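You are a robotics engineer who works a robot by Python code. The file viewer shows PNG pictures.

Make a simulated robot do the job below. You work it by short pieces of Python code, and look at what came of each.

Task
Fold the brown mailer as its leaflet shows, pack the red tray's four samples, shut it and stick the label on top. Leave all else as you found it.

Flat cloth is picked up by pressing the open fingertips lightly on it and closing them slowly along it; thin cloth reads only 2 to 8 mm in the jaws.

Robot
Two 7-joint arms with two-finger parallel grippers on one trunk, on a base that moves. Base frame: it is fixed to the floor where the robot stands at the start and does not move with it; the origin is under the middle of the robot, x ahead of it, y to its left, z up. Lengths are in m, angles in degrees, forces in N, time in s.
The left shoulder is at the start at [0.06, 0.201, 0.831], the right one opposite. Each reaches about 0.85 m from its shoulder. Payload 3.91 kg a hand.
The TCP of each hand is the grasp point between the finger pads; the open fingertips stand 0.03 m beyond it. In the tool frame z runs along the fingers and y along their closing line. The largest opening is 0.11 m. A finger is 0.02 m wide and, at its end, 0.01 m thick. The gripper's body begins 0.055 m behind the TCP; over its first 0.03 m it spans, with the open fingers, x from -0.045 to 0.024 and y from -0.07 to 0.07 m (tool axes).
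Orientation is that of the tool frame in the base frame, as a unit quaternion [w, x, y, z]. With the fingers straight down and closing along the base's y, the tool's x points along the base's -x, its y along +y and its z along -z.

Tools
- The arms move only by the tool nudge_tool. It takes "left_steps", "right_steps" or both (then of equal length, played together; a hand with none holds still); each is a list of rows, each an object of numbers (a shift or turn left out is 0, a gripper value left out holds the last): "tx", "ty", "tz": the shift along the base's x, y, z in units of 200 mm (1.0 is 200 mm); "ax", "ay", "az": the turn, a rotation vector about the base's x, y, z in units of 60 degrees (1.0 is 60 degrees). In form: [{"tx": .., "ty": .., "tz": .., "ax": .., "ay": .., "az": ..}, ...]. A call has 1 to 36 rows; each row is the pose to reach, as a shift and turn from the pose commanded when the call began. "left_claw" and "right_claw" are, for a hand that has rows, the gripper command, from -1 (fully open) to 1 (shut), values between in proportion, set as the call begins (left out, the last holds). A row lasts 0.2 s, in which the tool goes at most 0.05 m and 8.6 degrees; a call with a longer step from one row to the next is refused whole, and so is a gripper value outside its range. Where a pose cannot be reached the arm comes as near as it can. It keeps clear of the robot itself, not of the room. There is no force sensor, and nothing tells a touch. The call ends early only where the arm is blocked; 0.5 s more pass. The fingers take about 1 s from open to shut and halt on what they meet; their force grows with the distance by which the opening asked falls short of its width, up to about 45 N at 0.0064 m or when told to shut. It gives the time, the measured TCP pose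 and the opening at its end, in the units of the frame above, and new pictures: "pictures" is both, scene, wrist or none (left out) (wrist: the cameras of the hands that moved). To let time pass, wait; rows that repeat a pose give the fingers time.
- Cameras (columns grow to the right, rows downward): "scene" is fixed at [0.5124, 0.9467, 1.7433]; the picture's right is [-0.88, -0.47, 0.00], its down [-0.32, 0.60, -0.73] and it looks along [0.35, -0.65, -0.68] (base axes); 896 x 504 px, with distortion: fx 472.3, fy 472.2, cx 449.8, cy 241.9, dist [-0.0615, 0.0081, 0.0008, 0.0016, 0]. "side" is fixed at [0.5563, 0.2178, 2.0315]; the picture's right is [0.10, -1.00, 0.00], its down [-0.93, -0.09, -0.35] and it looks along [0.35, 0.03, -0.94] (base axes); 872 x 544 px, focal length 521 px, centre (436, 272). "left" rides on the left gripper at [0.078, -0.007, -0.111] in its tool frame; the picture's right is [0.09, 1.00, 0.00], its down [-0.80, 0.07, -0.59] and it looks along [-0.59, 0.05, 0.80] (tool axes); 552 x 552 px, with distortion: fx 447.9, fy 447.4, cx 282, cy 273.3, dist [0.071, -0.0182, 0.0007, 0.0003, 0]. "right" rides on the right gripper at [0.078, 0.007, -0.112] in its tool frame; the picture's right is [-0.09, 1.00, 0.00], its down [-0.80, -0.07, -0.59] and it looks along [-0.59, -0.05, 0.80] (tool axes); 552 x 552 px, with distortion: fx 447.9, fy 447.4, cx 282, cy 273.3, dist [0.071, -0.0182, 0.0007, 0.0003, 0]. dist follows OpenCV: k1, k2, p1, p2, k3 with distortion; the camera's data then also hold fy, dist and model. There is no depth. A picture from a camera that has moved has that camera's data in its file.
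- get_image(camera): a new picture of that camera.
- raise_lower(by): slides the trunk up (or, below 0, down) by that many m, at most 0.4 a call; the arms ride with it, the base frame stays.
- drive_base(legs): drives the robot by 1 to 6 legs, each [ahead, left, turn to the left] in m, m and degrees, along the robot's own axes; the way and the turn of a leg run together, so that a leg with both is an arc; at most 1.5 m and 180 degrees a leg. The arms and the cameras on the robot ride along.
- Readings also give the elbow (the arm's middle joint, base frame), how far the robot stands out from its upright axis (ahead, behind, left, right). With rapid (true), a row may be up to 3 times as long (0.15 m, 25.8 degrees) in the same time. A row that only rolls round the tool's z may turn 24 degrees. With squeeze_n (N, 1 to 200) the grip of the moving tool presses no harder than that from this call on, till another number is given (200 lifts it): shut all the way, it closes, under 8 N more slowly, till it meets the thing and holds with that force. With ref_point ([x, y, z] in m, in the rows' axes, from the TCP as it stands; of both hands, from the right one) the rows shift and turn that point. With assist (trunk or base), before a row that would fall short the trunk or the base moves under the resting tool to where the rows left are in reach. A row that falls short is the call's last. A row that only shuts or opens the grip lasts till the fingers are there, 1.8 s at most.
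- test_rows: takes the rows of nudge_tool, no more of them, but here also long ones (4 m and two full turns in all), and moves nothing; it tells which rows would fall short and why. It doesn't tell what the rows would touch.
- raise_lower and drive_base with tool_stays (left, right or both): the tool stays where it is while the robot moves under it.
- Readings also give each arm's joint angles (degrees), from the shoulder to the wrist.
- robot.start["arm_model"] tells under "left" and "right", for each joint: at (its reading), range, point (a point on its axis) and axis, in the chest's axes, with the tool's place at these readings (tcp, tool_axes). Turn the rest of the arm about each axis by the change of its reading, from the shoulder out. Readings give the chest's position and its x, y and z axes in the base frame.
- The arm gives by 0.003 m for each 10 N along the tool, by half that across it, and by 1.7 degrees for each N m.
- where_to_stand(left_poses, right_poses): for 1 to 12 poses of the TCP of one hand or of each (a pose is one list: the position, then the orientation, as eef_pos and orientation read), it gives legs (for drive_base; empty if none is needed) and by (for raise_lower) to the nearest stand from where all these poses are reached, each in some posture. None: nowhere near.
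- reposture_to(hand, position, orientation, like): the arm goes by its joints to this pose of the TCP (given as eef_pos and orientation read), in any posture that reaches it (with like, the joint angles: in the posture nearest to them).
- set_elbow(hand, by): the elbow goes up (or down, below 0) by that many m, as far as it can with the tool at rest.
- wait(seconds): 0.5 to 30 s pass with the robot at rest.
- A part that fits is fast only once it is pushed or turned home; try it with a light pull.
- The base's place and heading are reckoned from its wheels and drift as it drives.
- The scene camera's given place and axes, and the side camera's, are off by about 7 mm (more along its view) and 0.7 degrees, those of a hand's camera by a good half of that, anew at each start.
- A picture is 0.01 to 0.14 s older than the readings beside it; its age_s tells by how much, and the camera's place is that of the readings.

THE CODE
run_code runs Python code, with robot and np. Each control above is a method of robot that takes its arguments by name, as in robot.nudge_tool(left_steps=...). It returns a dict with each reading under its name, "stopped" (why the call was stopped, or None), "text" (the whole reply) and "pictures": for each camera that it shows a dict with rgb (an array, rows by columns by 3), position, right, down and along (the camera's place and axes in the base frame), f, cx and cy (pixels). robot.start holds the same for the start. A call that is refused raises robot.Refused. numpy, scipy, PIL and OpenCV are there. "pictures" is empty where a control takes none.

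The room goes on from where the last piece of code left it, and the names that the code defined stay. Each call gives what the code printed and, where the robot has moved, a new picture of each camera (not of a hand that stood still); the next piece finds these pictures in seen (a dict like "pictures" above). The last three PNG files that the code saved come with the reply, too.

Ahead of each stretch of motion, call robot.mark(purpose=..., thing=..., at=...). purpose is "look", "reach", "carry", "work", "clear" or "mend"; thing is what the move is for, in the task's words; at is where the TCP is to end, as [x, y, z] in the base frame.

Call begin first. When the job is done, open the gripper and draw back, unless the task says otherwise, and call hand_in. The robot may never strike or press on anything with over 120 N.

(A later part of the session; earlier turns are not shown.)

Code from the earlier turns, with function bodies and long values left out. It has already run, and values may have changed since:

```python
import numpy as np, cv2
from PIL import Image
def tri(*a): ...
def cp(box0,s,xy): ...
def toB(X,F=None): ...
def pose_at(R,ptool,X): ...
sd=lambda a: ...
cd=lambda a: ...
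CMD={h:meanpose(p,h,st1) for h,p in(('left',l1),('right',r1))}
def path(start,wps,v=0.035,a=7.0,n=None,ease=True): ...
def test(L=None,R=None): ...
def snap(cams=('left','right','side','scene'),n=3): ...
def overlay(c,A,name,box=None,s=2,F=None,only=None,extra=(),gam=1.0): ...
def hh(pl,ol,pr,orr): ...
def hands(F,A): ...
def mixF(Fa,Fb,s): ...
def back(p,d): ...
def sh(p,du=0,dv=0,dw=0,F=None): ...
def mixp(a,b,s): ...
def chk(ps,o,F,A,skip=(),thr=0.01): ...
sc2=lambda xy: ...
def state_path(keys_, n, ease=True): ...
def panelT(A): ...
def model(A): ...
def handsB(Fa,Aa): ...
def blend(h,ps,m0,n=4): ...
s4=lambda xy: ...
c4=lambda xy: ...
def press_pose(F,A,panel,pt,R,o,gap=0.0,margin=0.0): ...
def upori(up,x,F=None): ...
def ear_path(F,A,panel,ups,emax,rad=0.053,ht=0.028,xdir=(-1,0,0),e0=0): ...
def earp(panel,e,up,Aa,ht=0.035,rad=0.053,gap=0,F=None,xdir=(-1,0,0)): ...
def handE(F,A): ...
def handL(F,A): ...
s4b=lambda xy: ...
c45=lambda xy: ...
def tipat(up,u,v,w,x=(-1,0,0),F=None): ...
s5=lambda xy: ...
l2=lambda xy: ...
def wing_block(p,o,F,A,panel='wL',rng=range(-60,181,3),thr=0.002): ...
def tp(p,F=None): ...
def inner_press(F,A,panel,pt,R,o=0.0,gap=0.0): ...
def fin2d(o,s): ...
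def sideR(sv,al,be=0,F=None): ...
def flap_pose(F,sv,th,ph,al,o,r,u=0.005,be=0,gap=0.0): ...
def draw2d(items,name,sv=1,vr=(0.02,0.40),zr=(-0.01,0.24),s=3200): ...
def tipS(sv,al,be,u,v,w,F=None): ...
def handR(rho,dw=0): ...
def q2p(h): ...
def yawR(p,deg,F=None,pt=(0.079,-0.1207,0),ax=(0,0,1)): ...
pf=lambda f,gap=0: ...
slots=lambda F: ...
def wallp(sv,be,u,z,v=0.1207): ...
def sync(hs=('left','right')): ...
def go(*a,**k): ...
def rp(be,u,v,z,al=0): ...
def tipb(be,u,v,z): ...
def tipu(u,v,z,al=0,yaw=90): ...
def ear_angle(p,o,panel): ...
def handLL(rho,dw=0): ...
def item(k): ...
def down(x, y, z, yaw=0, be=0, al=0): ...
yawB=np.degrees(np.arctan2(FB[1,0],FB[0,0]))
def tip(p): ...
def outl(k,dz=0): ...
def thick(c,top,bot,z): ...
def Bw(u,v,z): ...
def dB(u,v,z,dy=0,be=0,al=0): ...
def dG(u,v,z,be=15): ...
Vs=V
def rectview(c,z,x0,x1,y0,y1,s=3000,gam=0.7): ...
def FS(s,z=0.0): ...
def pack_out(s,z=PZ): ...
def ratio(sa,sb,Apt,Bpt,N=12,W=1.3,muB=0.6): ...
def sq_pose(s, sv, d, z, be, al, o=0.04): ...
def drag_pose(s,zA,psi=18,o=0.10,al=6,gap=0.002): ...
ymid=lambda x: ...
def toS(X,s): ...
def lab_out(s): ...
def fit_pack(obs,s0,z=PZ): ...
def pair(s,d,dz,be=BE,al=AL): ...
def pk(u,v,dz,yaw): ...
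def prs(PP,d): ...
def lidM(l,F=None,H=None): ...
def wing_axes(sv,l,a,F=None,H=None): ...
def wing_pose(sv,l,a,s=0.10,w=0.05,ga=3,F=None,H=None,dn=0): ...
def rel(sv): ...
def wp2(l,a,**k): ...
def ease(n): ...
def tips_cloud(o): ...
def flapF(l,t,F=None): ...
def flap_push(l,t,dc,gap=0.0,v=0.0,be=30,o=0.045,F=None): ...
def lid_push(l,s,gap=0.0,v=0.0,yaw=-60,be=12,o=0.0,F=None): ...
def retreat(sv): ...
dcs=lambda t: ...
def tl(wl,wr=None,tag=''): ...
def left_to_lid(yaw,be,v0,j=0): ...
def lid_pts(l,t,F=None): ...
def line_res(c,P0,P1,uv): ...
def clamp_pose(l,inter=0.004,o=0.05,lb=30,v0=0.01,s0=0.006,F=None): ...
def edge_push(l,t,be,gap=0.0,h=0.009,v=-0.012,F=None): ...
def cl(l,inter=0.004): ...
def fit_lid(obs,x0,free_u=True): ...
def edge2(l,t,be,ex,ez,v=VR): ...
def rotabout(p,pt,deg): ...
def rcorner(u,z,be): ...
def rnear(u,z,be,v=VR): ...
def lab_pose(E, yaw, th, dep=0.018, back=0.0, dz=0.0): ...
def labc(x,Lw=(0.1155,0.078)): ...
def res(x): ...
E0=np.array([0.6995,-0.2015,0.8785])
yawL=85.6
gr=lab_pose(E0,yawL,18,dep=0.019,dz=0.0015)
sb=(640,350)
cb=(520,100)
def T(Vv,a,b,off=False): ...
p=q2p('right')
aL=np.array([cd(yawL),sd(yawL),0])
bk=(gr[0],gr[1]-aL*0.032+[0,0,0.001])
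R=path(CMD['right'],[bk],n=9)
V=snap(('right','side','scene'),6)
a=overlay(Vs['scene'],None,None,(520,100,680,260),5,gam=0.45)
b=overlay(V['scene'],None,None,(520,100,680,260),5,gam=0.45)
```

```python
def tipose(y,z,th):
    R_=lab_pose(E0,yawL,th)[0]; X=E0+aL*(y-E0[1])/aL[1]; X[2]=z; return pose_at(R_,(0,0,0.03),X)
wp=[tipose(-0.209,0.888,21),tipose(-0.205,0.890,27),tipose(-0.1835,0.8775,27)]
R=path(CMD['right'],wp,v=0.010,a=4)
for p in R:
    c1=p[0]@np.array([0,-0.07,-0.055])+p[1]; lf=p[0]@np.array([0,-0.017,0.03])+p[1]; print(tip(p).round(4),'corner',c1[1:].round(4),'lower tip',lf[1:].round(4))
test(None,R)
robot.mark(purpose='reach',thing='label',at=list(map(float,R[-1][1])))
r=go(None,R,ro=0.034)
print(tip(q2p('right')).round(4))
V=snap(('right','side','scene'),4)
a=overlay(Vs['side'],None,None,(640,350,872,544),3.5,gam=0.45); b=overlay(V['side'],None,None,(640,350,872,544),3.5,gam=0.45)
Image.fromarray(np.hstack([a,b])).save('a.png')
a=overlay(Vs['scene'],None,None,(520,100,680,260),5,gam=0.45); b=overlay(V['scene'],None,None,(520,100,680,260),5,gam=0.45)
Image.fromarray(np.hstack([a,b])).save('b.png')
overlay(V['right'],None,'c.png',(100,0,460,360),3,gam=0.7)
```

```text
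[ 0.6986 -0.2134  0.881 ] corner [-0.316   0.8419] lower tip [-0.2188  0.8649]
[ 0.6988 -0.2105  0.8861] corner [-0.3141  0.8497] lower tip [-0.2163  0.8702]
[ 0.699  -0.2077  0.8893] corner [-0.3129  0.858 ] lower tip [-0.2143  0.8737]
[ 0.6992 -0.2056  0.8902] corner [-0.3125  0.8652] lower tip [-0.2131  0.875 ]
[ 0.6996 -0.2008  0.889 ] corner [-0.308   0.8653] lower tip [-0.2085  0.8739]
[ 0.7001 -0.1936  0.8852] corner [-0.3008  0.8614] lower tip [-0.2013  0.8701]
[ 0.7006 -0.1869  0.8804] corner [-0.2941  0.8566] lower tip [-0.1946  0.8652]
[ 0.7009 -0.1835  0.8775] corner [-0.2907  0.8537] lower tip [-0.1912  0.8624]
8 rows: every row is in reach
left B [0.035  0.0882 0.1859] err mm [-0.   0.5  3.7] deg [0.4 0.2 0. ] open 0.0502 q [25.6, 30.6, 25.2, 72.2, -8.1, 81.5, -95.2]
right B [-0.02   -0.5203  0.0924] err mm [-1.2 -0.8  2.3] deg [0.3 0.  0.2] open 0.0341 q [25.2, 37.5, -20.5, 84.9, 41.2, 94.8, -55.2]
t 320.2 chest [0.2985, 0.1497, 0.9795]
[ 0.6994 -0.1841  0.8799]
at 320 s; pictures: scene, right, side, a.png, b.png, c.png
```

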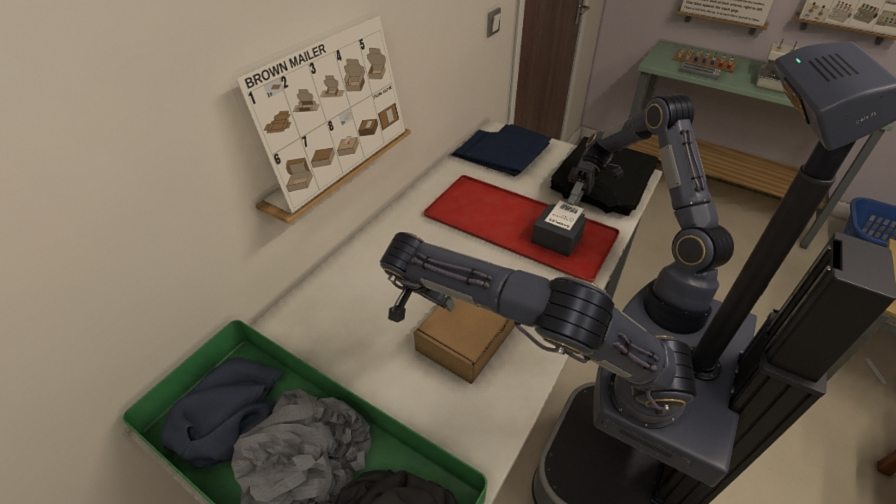

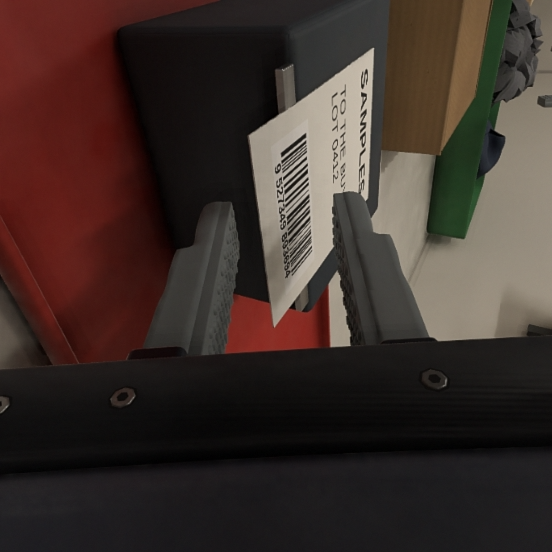

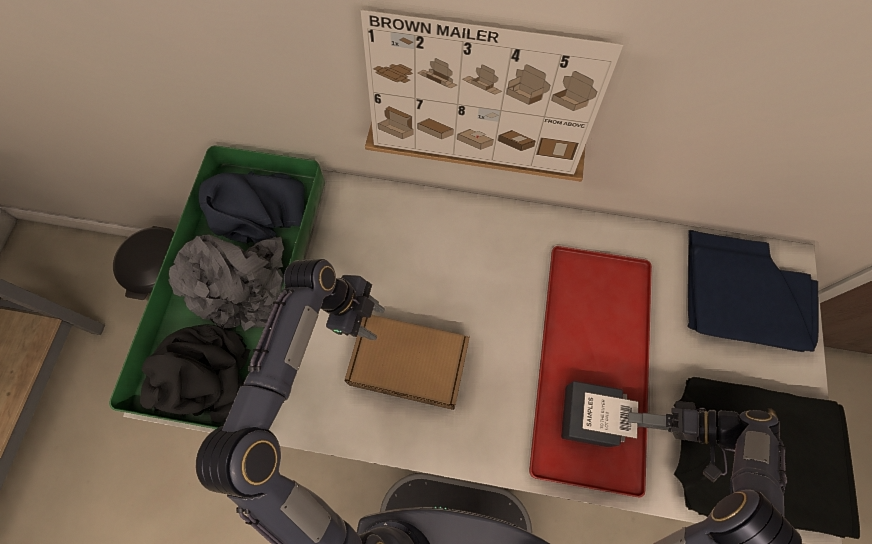

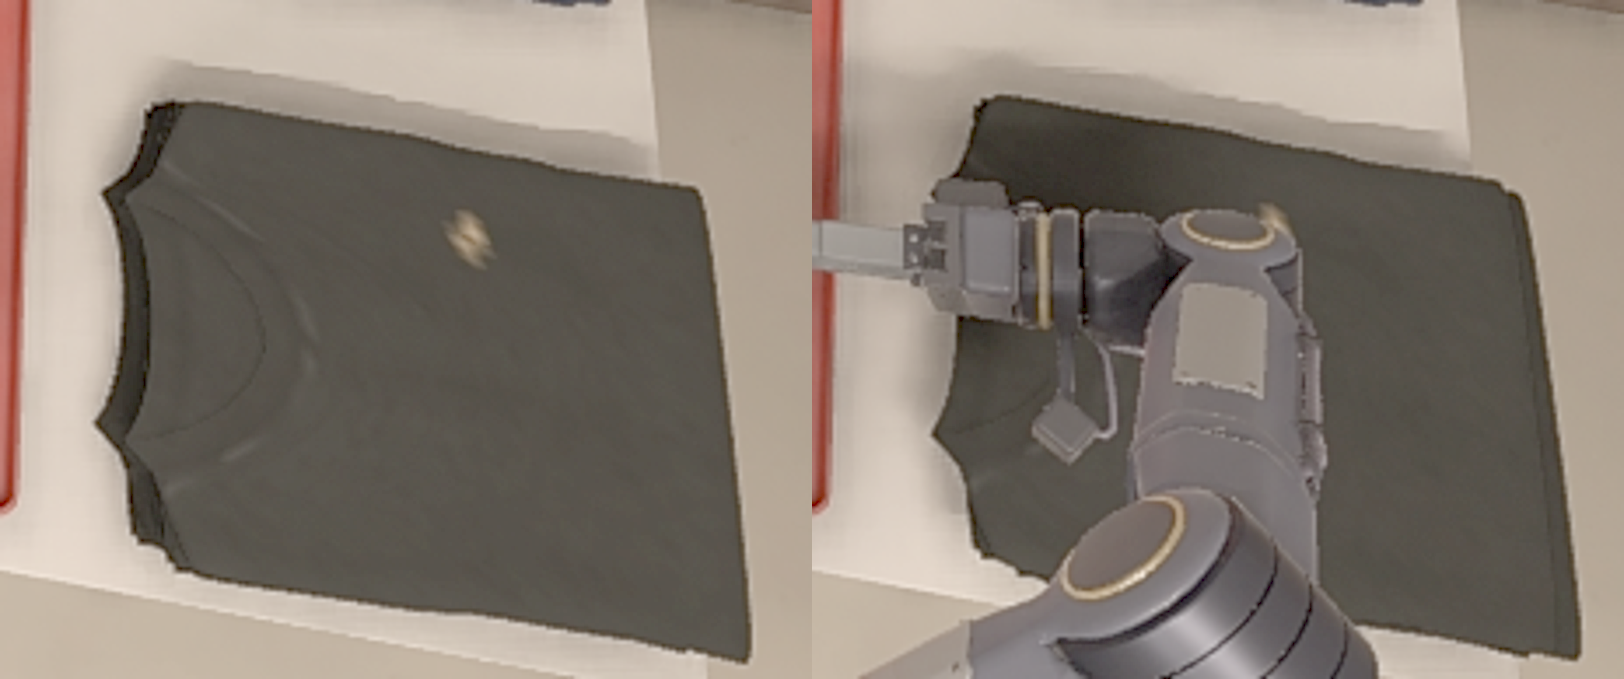

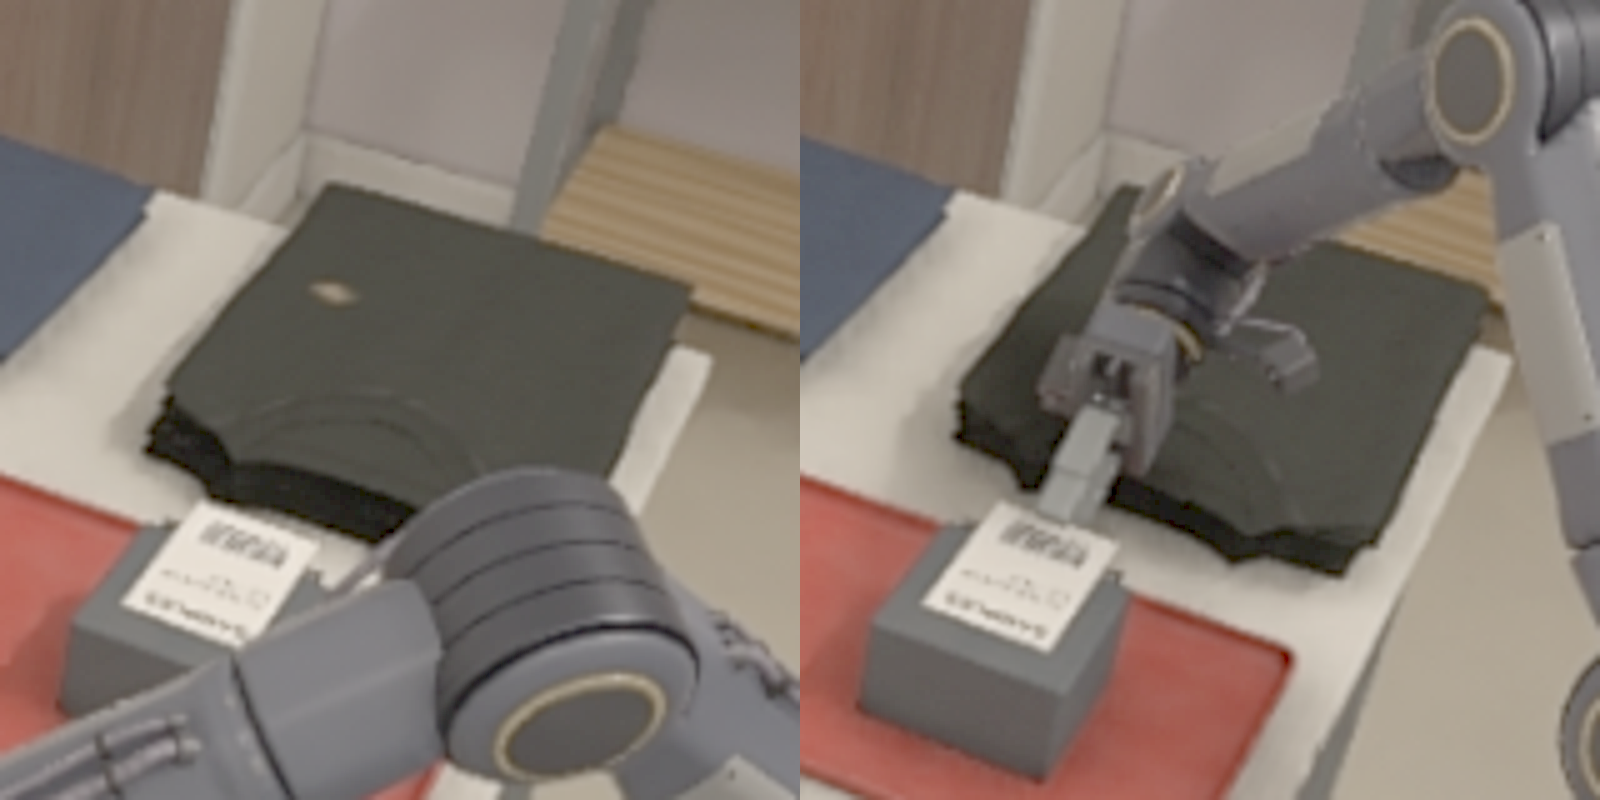

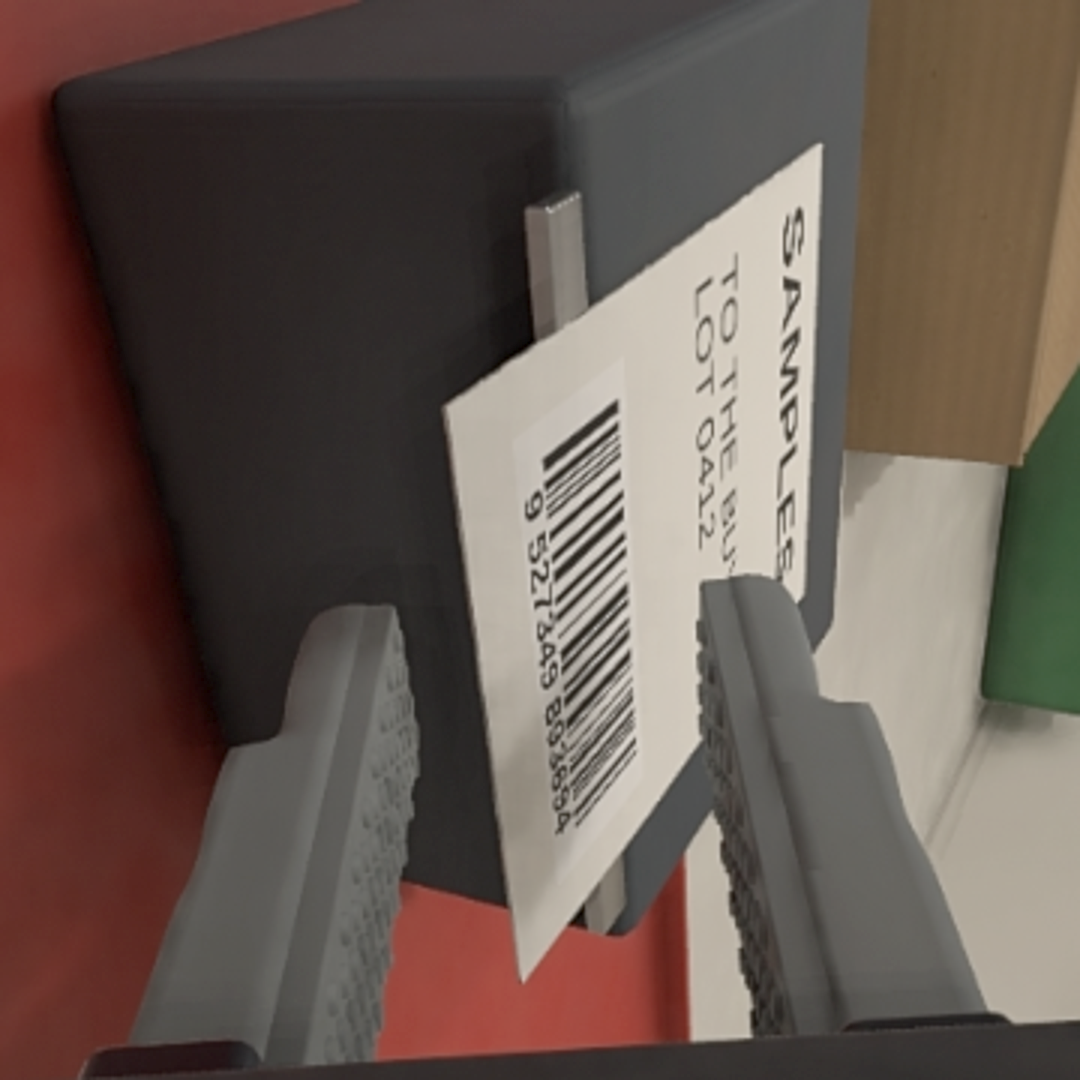

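```python
robot.mark(purpose='reach',thing='label',at=list(map(float,CMD['right'][1])))
r=go(None,[CMD['right']],ro=0.0,sq=15)
print(tip(q2p('right')).round(4))
V=snap(('right','side','scene'),3); print(robot.get_image(camera='right').get('right_opening'))
overlay(V['right'],None,'a.png',(100,0,460,360),3,gam=0.7)
overlay(V['side'],None,'b.png',(545,365,725,465),7,gam=0.7)
```

```text
left B [0.0345 0.09   0.1849] err mm [-0.5  2.3  2.7] deg [ 0.2  0.2 -0.1] open 0.0502 q [25.6, 30.8, 25.2, 72.2, -8.1, 81.4, -95.3]
right B [-0.0205 -0.519   0.0972] err mm [-1.7  0.5  7.1] deg [1.6 0.  0.4] open 0.0017 q [25.6, 37.6, -20.1, 84.4, 41.8, 96.2, -54.9]
t 322.7 chest [0.2957, 0.1507, 0.98]
[ 0.6991 -0.1824  0.8854]
None
at 323 s; pictures: scene, right, side, a.png, b.png
```

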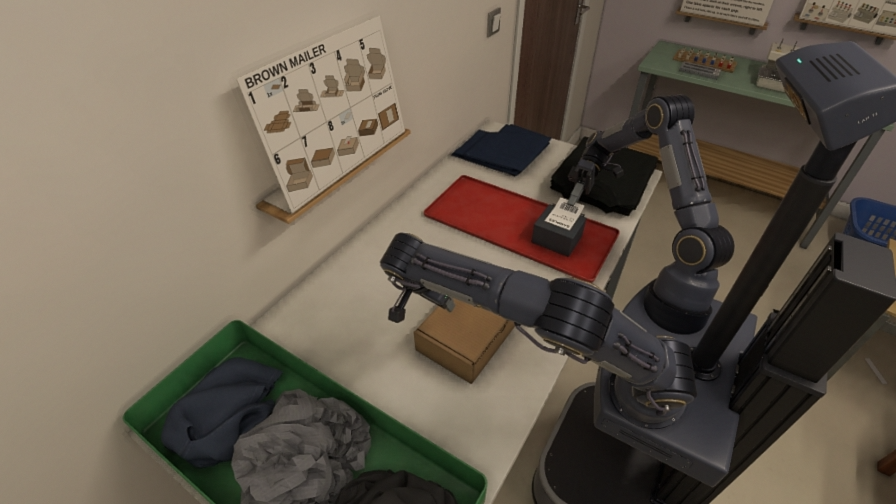

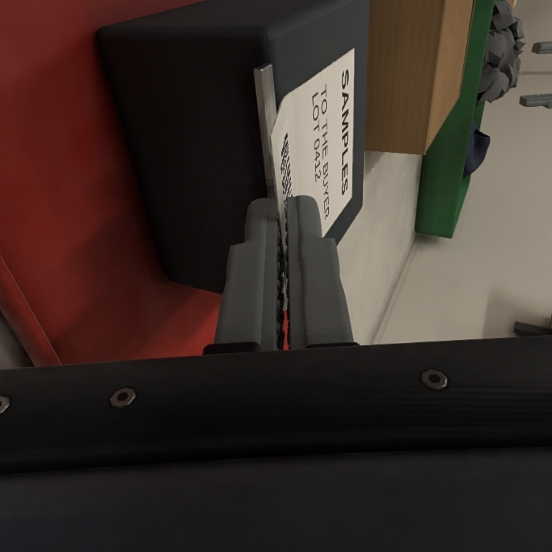

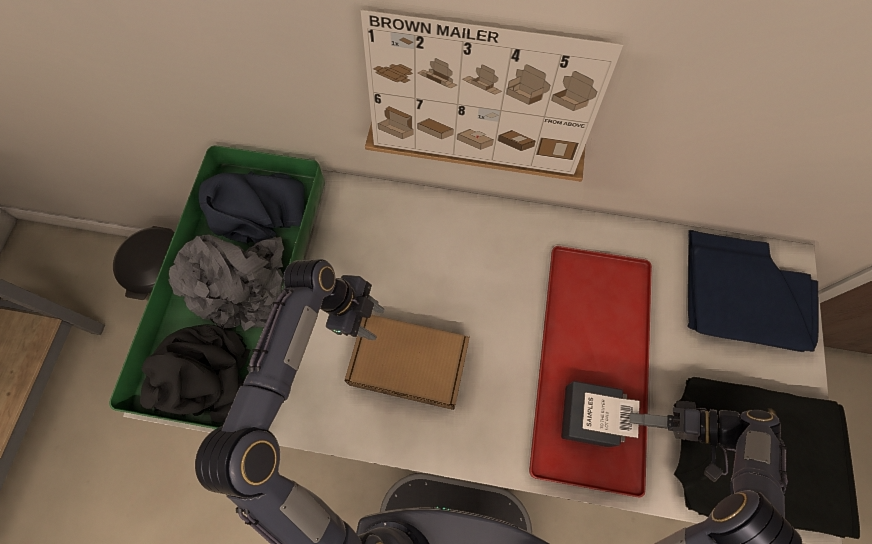

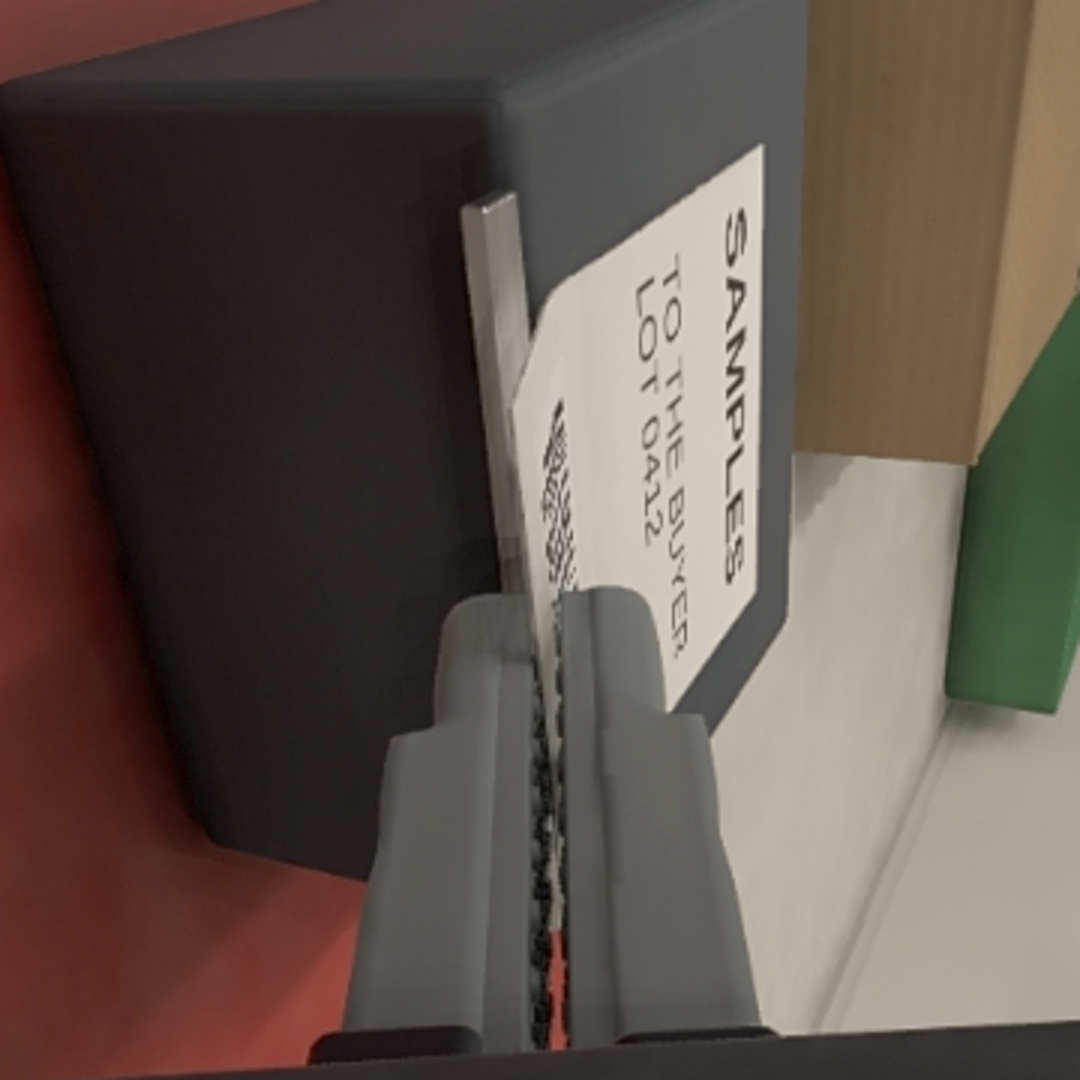

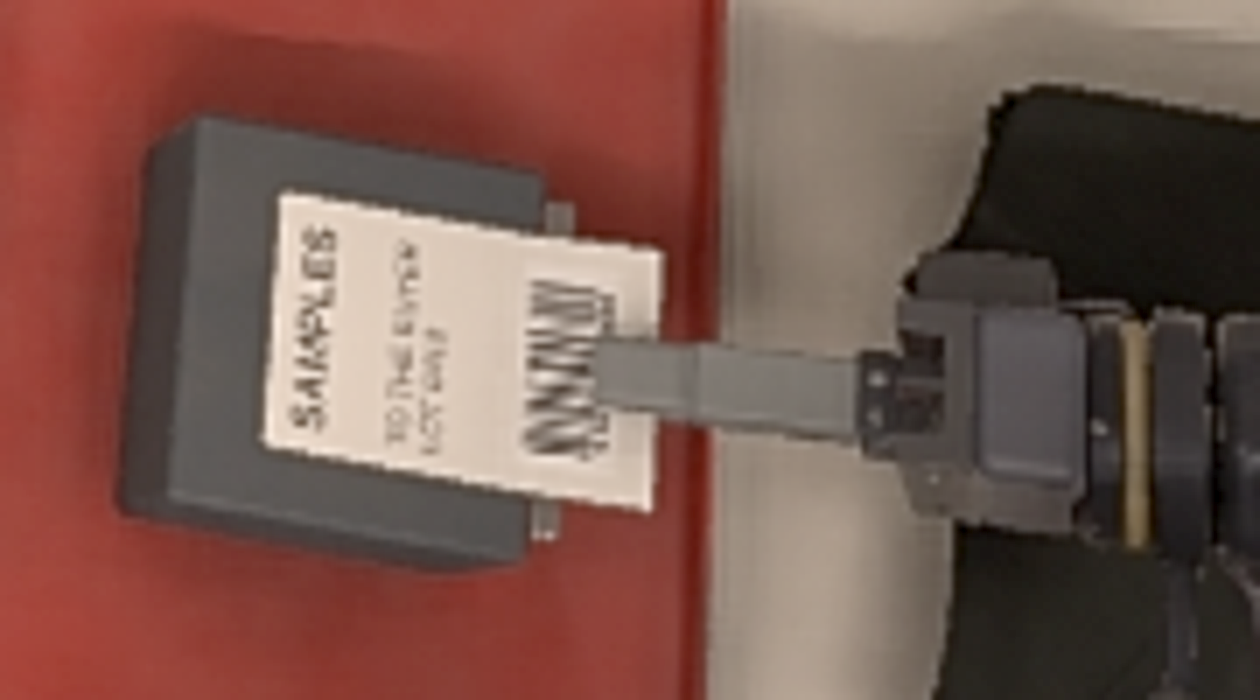

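```python
R=path(CMD['right'],[tipose(-0.182,0.888,28),tipose(-0.174,0.914,33)],v=0.006,a=3)
robot.mark(purpose='work',thing='label: peel it off the dispenser',at=list(map(float,R[-1][1])))
r=go(None,R)
print(tip(q2p('right')).round(4))
V=snap(('right','side','scene'),3)
overlay(V['right'],None,'a.png',(100,0,460,360),3,gam=0.7)
overlay(V['side'],None,'b.png',(545,365,725,465),7,gam=0.7)
```

```text
left B [0.0344 0.0884 0.1845] err mm [-0.6  0.7  2.3] deg [0.3 0.3 0.1] open 0.0502 q [25.6, 30.6, 25.2, 72.2, -8.1, 81.5, -95.2]
right B [-0.0204 -0.5094  0.1312] err mm [-1.  -1.   1.9] deg [0.1 0.2 0.3] open 0.0002 q [19.6, 29.9, -21.4, 87.4, 37.6, 92.0, -48.7]
t 324.7 chest [0.2971, 0.1487, 0.9788]
[ 0.7004 -0.1748  0.9159]
at 325 s; pictures: scene, right, side, a.png, b.png
```

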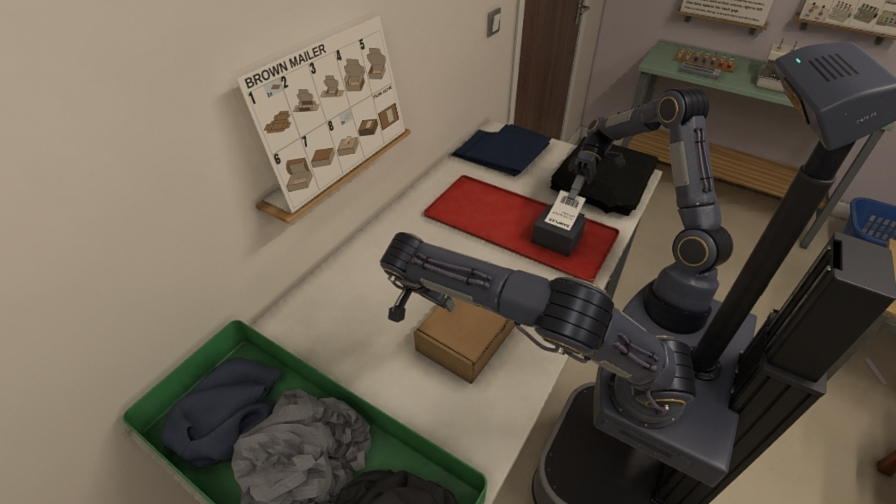

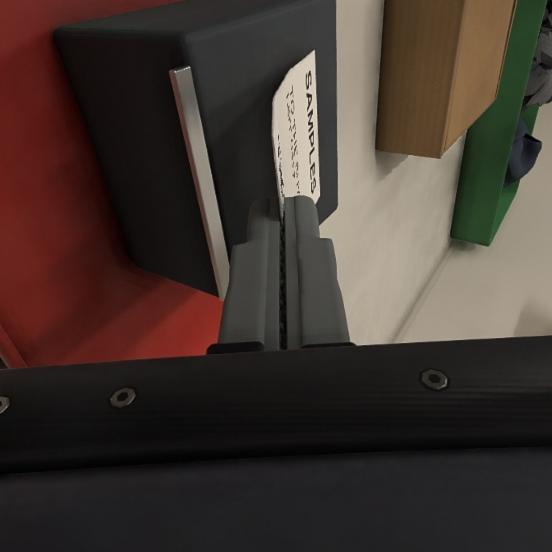

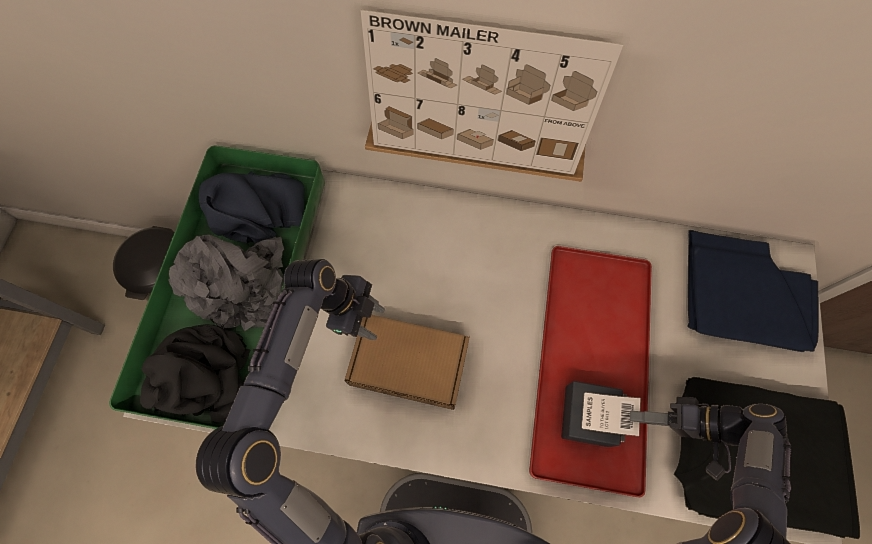

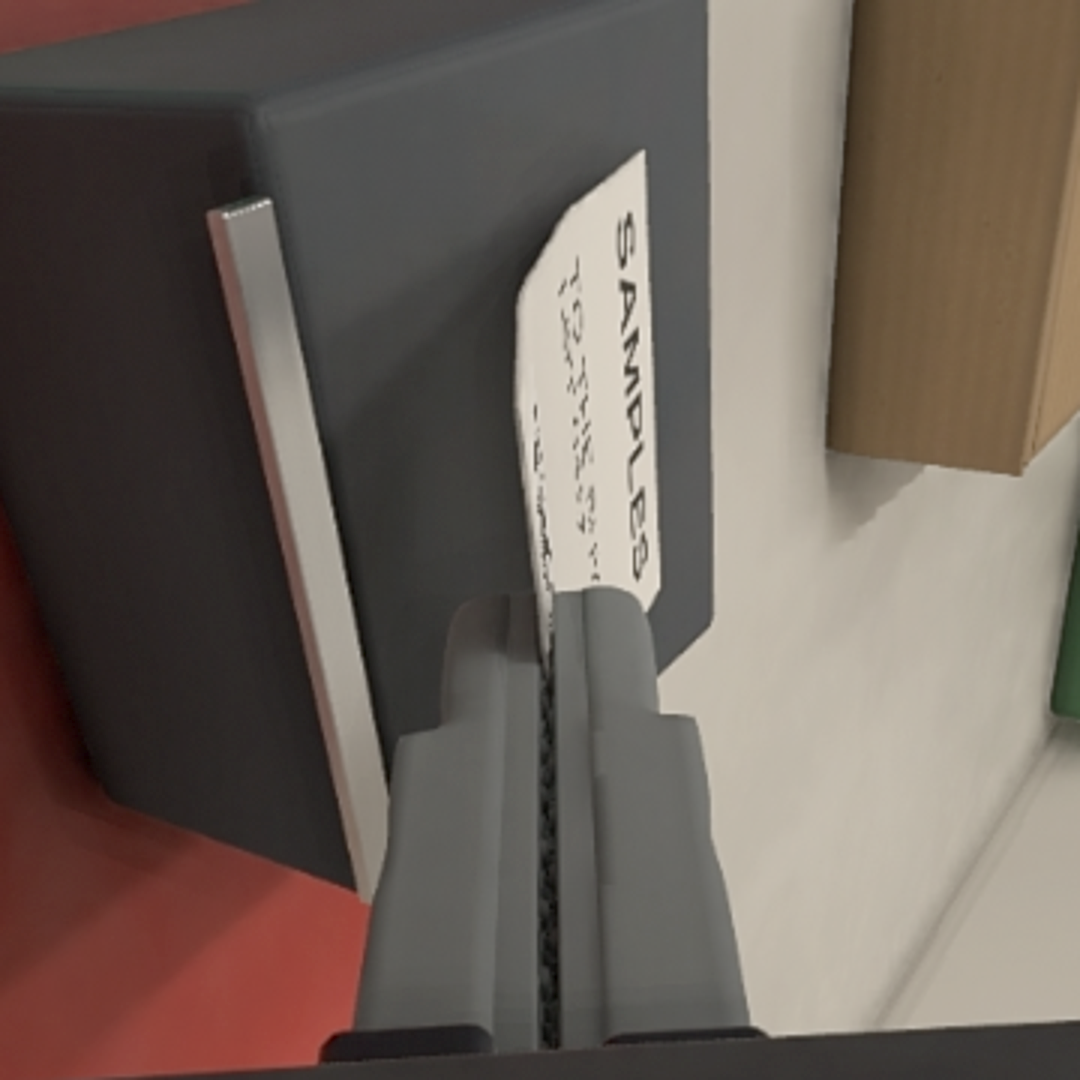

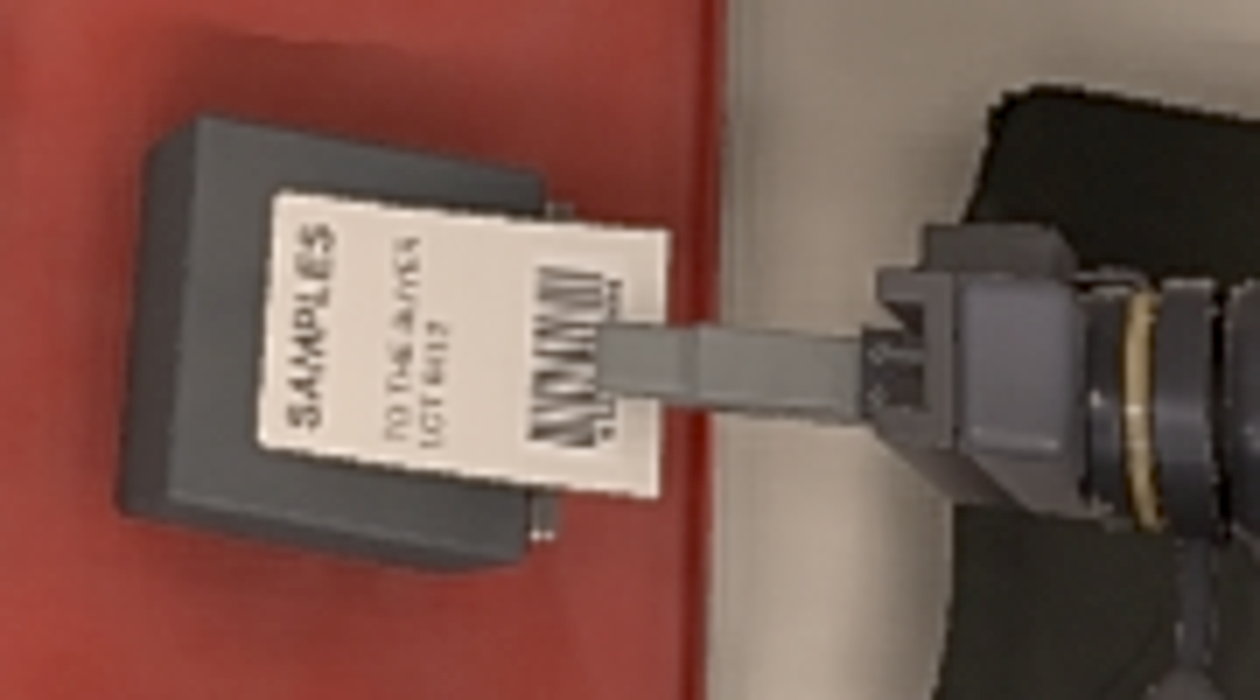

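```python
def boxtip(u,v,z,th,dy=0):
    R_=lab_pose(E0,yawB+dy,th)[0]; return pose_at(R_,(0,0,0.03),Bw(u,v,z))
def freetip(X,yaw,th): return pose_at(lab_pose(E0,yaw,th)[0],(0,0,0.03),X)
hov=boxtip(-0.045,-0.023,0.178,16)
wp=[tipose(-0.168,0.965,28),freetip((0.705,-0.10,0.992),72,22),freetip((0.725,0.08,0.992),35,17),freetip((0.735,0.22,0.985),5,16),hov]
R=path(CMD['right'],wp,v=0.03,a=6)
test(None,R); print([hh(CMD['left'],0.05,p,0.0) for p in R[-4:]]); print(tip(hov))
```

```text
20 rows: every row is in reach
[144, 119, 101, 93]
[0.7388 0.2854 0.979 ]
at 325 s; pictures: scene, side
```

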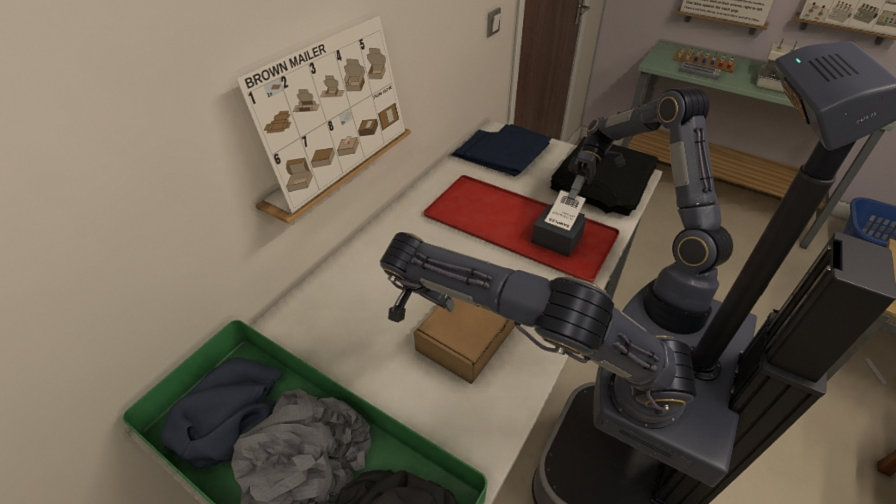

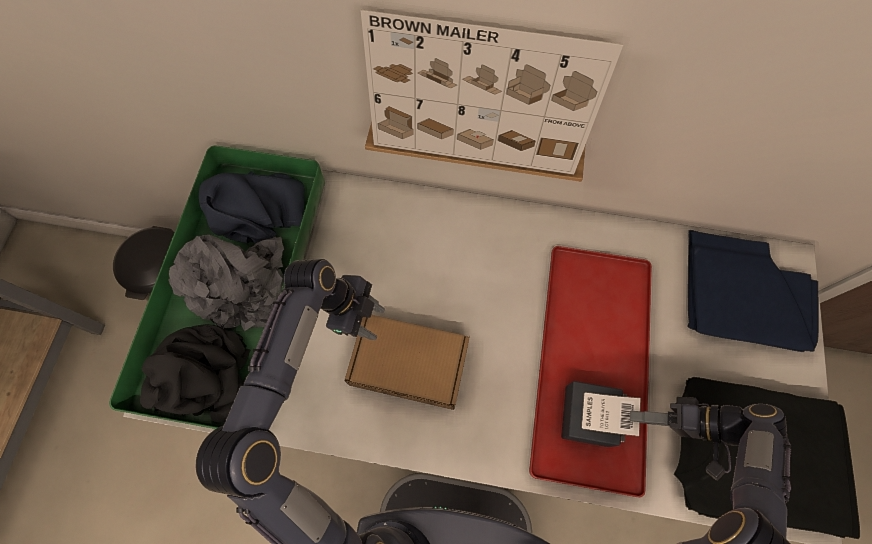

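```python
Vbox=snap(('side','scene','left'),8)
robot.mark(purpose='carry',thing='label',at=list(map(float,R[-1][1])))
r=go(None,R); print(r['right_elbow'])
print(toB(tip(q2p('right'))).round(4))
V=snap(('right','left','side','scene'),3)
im=np.hstack([V['left']['rgb'],V['right']['rgb']]); Image.fromarray(im).resize((1656,828),Image.BICUBIC).save('a.png')
overlay(V['side'],None,'b.png',(320,280,500,430),6)
overlay(Vbox['side'],None,'c.png',(335,305,480,420),8,extra=lid_pts(90,90)[:1],gam=0.7)
```

```text
left B [0.0351 0.0891 0.1845] err mm [0.1 1.4 2.3] deg [ 0.1  0.1 -0. ] open 0.0502 q [25.6, 30.7, 25.2, 72.3, -8.1, 81.4, -95.2]
right B [-0.074  -0.0229  0.186 ] err mm [-0.2  0.1 -0.3] deg [0.2 0.3 0.4] open 0.0002 q [-38.1, 62.0, 43.0, 101.5, 63.2, -100.9, 33.8]
t 332.2 chest [0.2975, 0.1509, 0.9798]
[0.5865, 0.0445, 1.1935]
[-0.0452 -0.0227  0.1776]
at 332 s; pictures: scene, right, side, a.png, b.png, c.png
```

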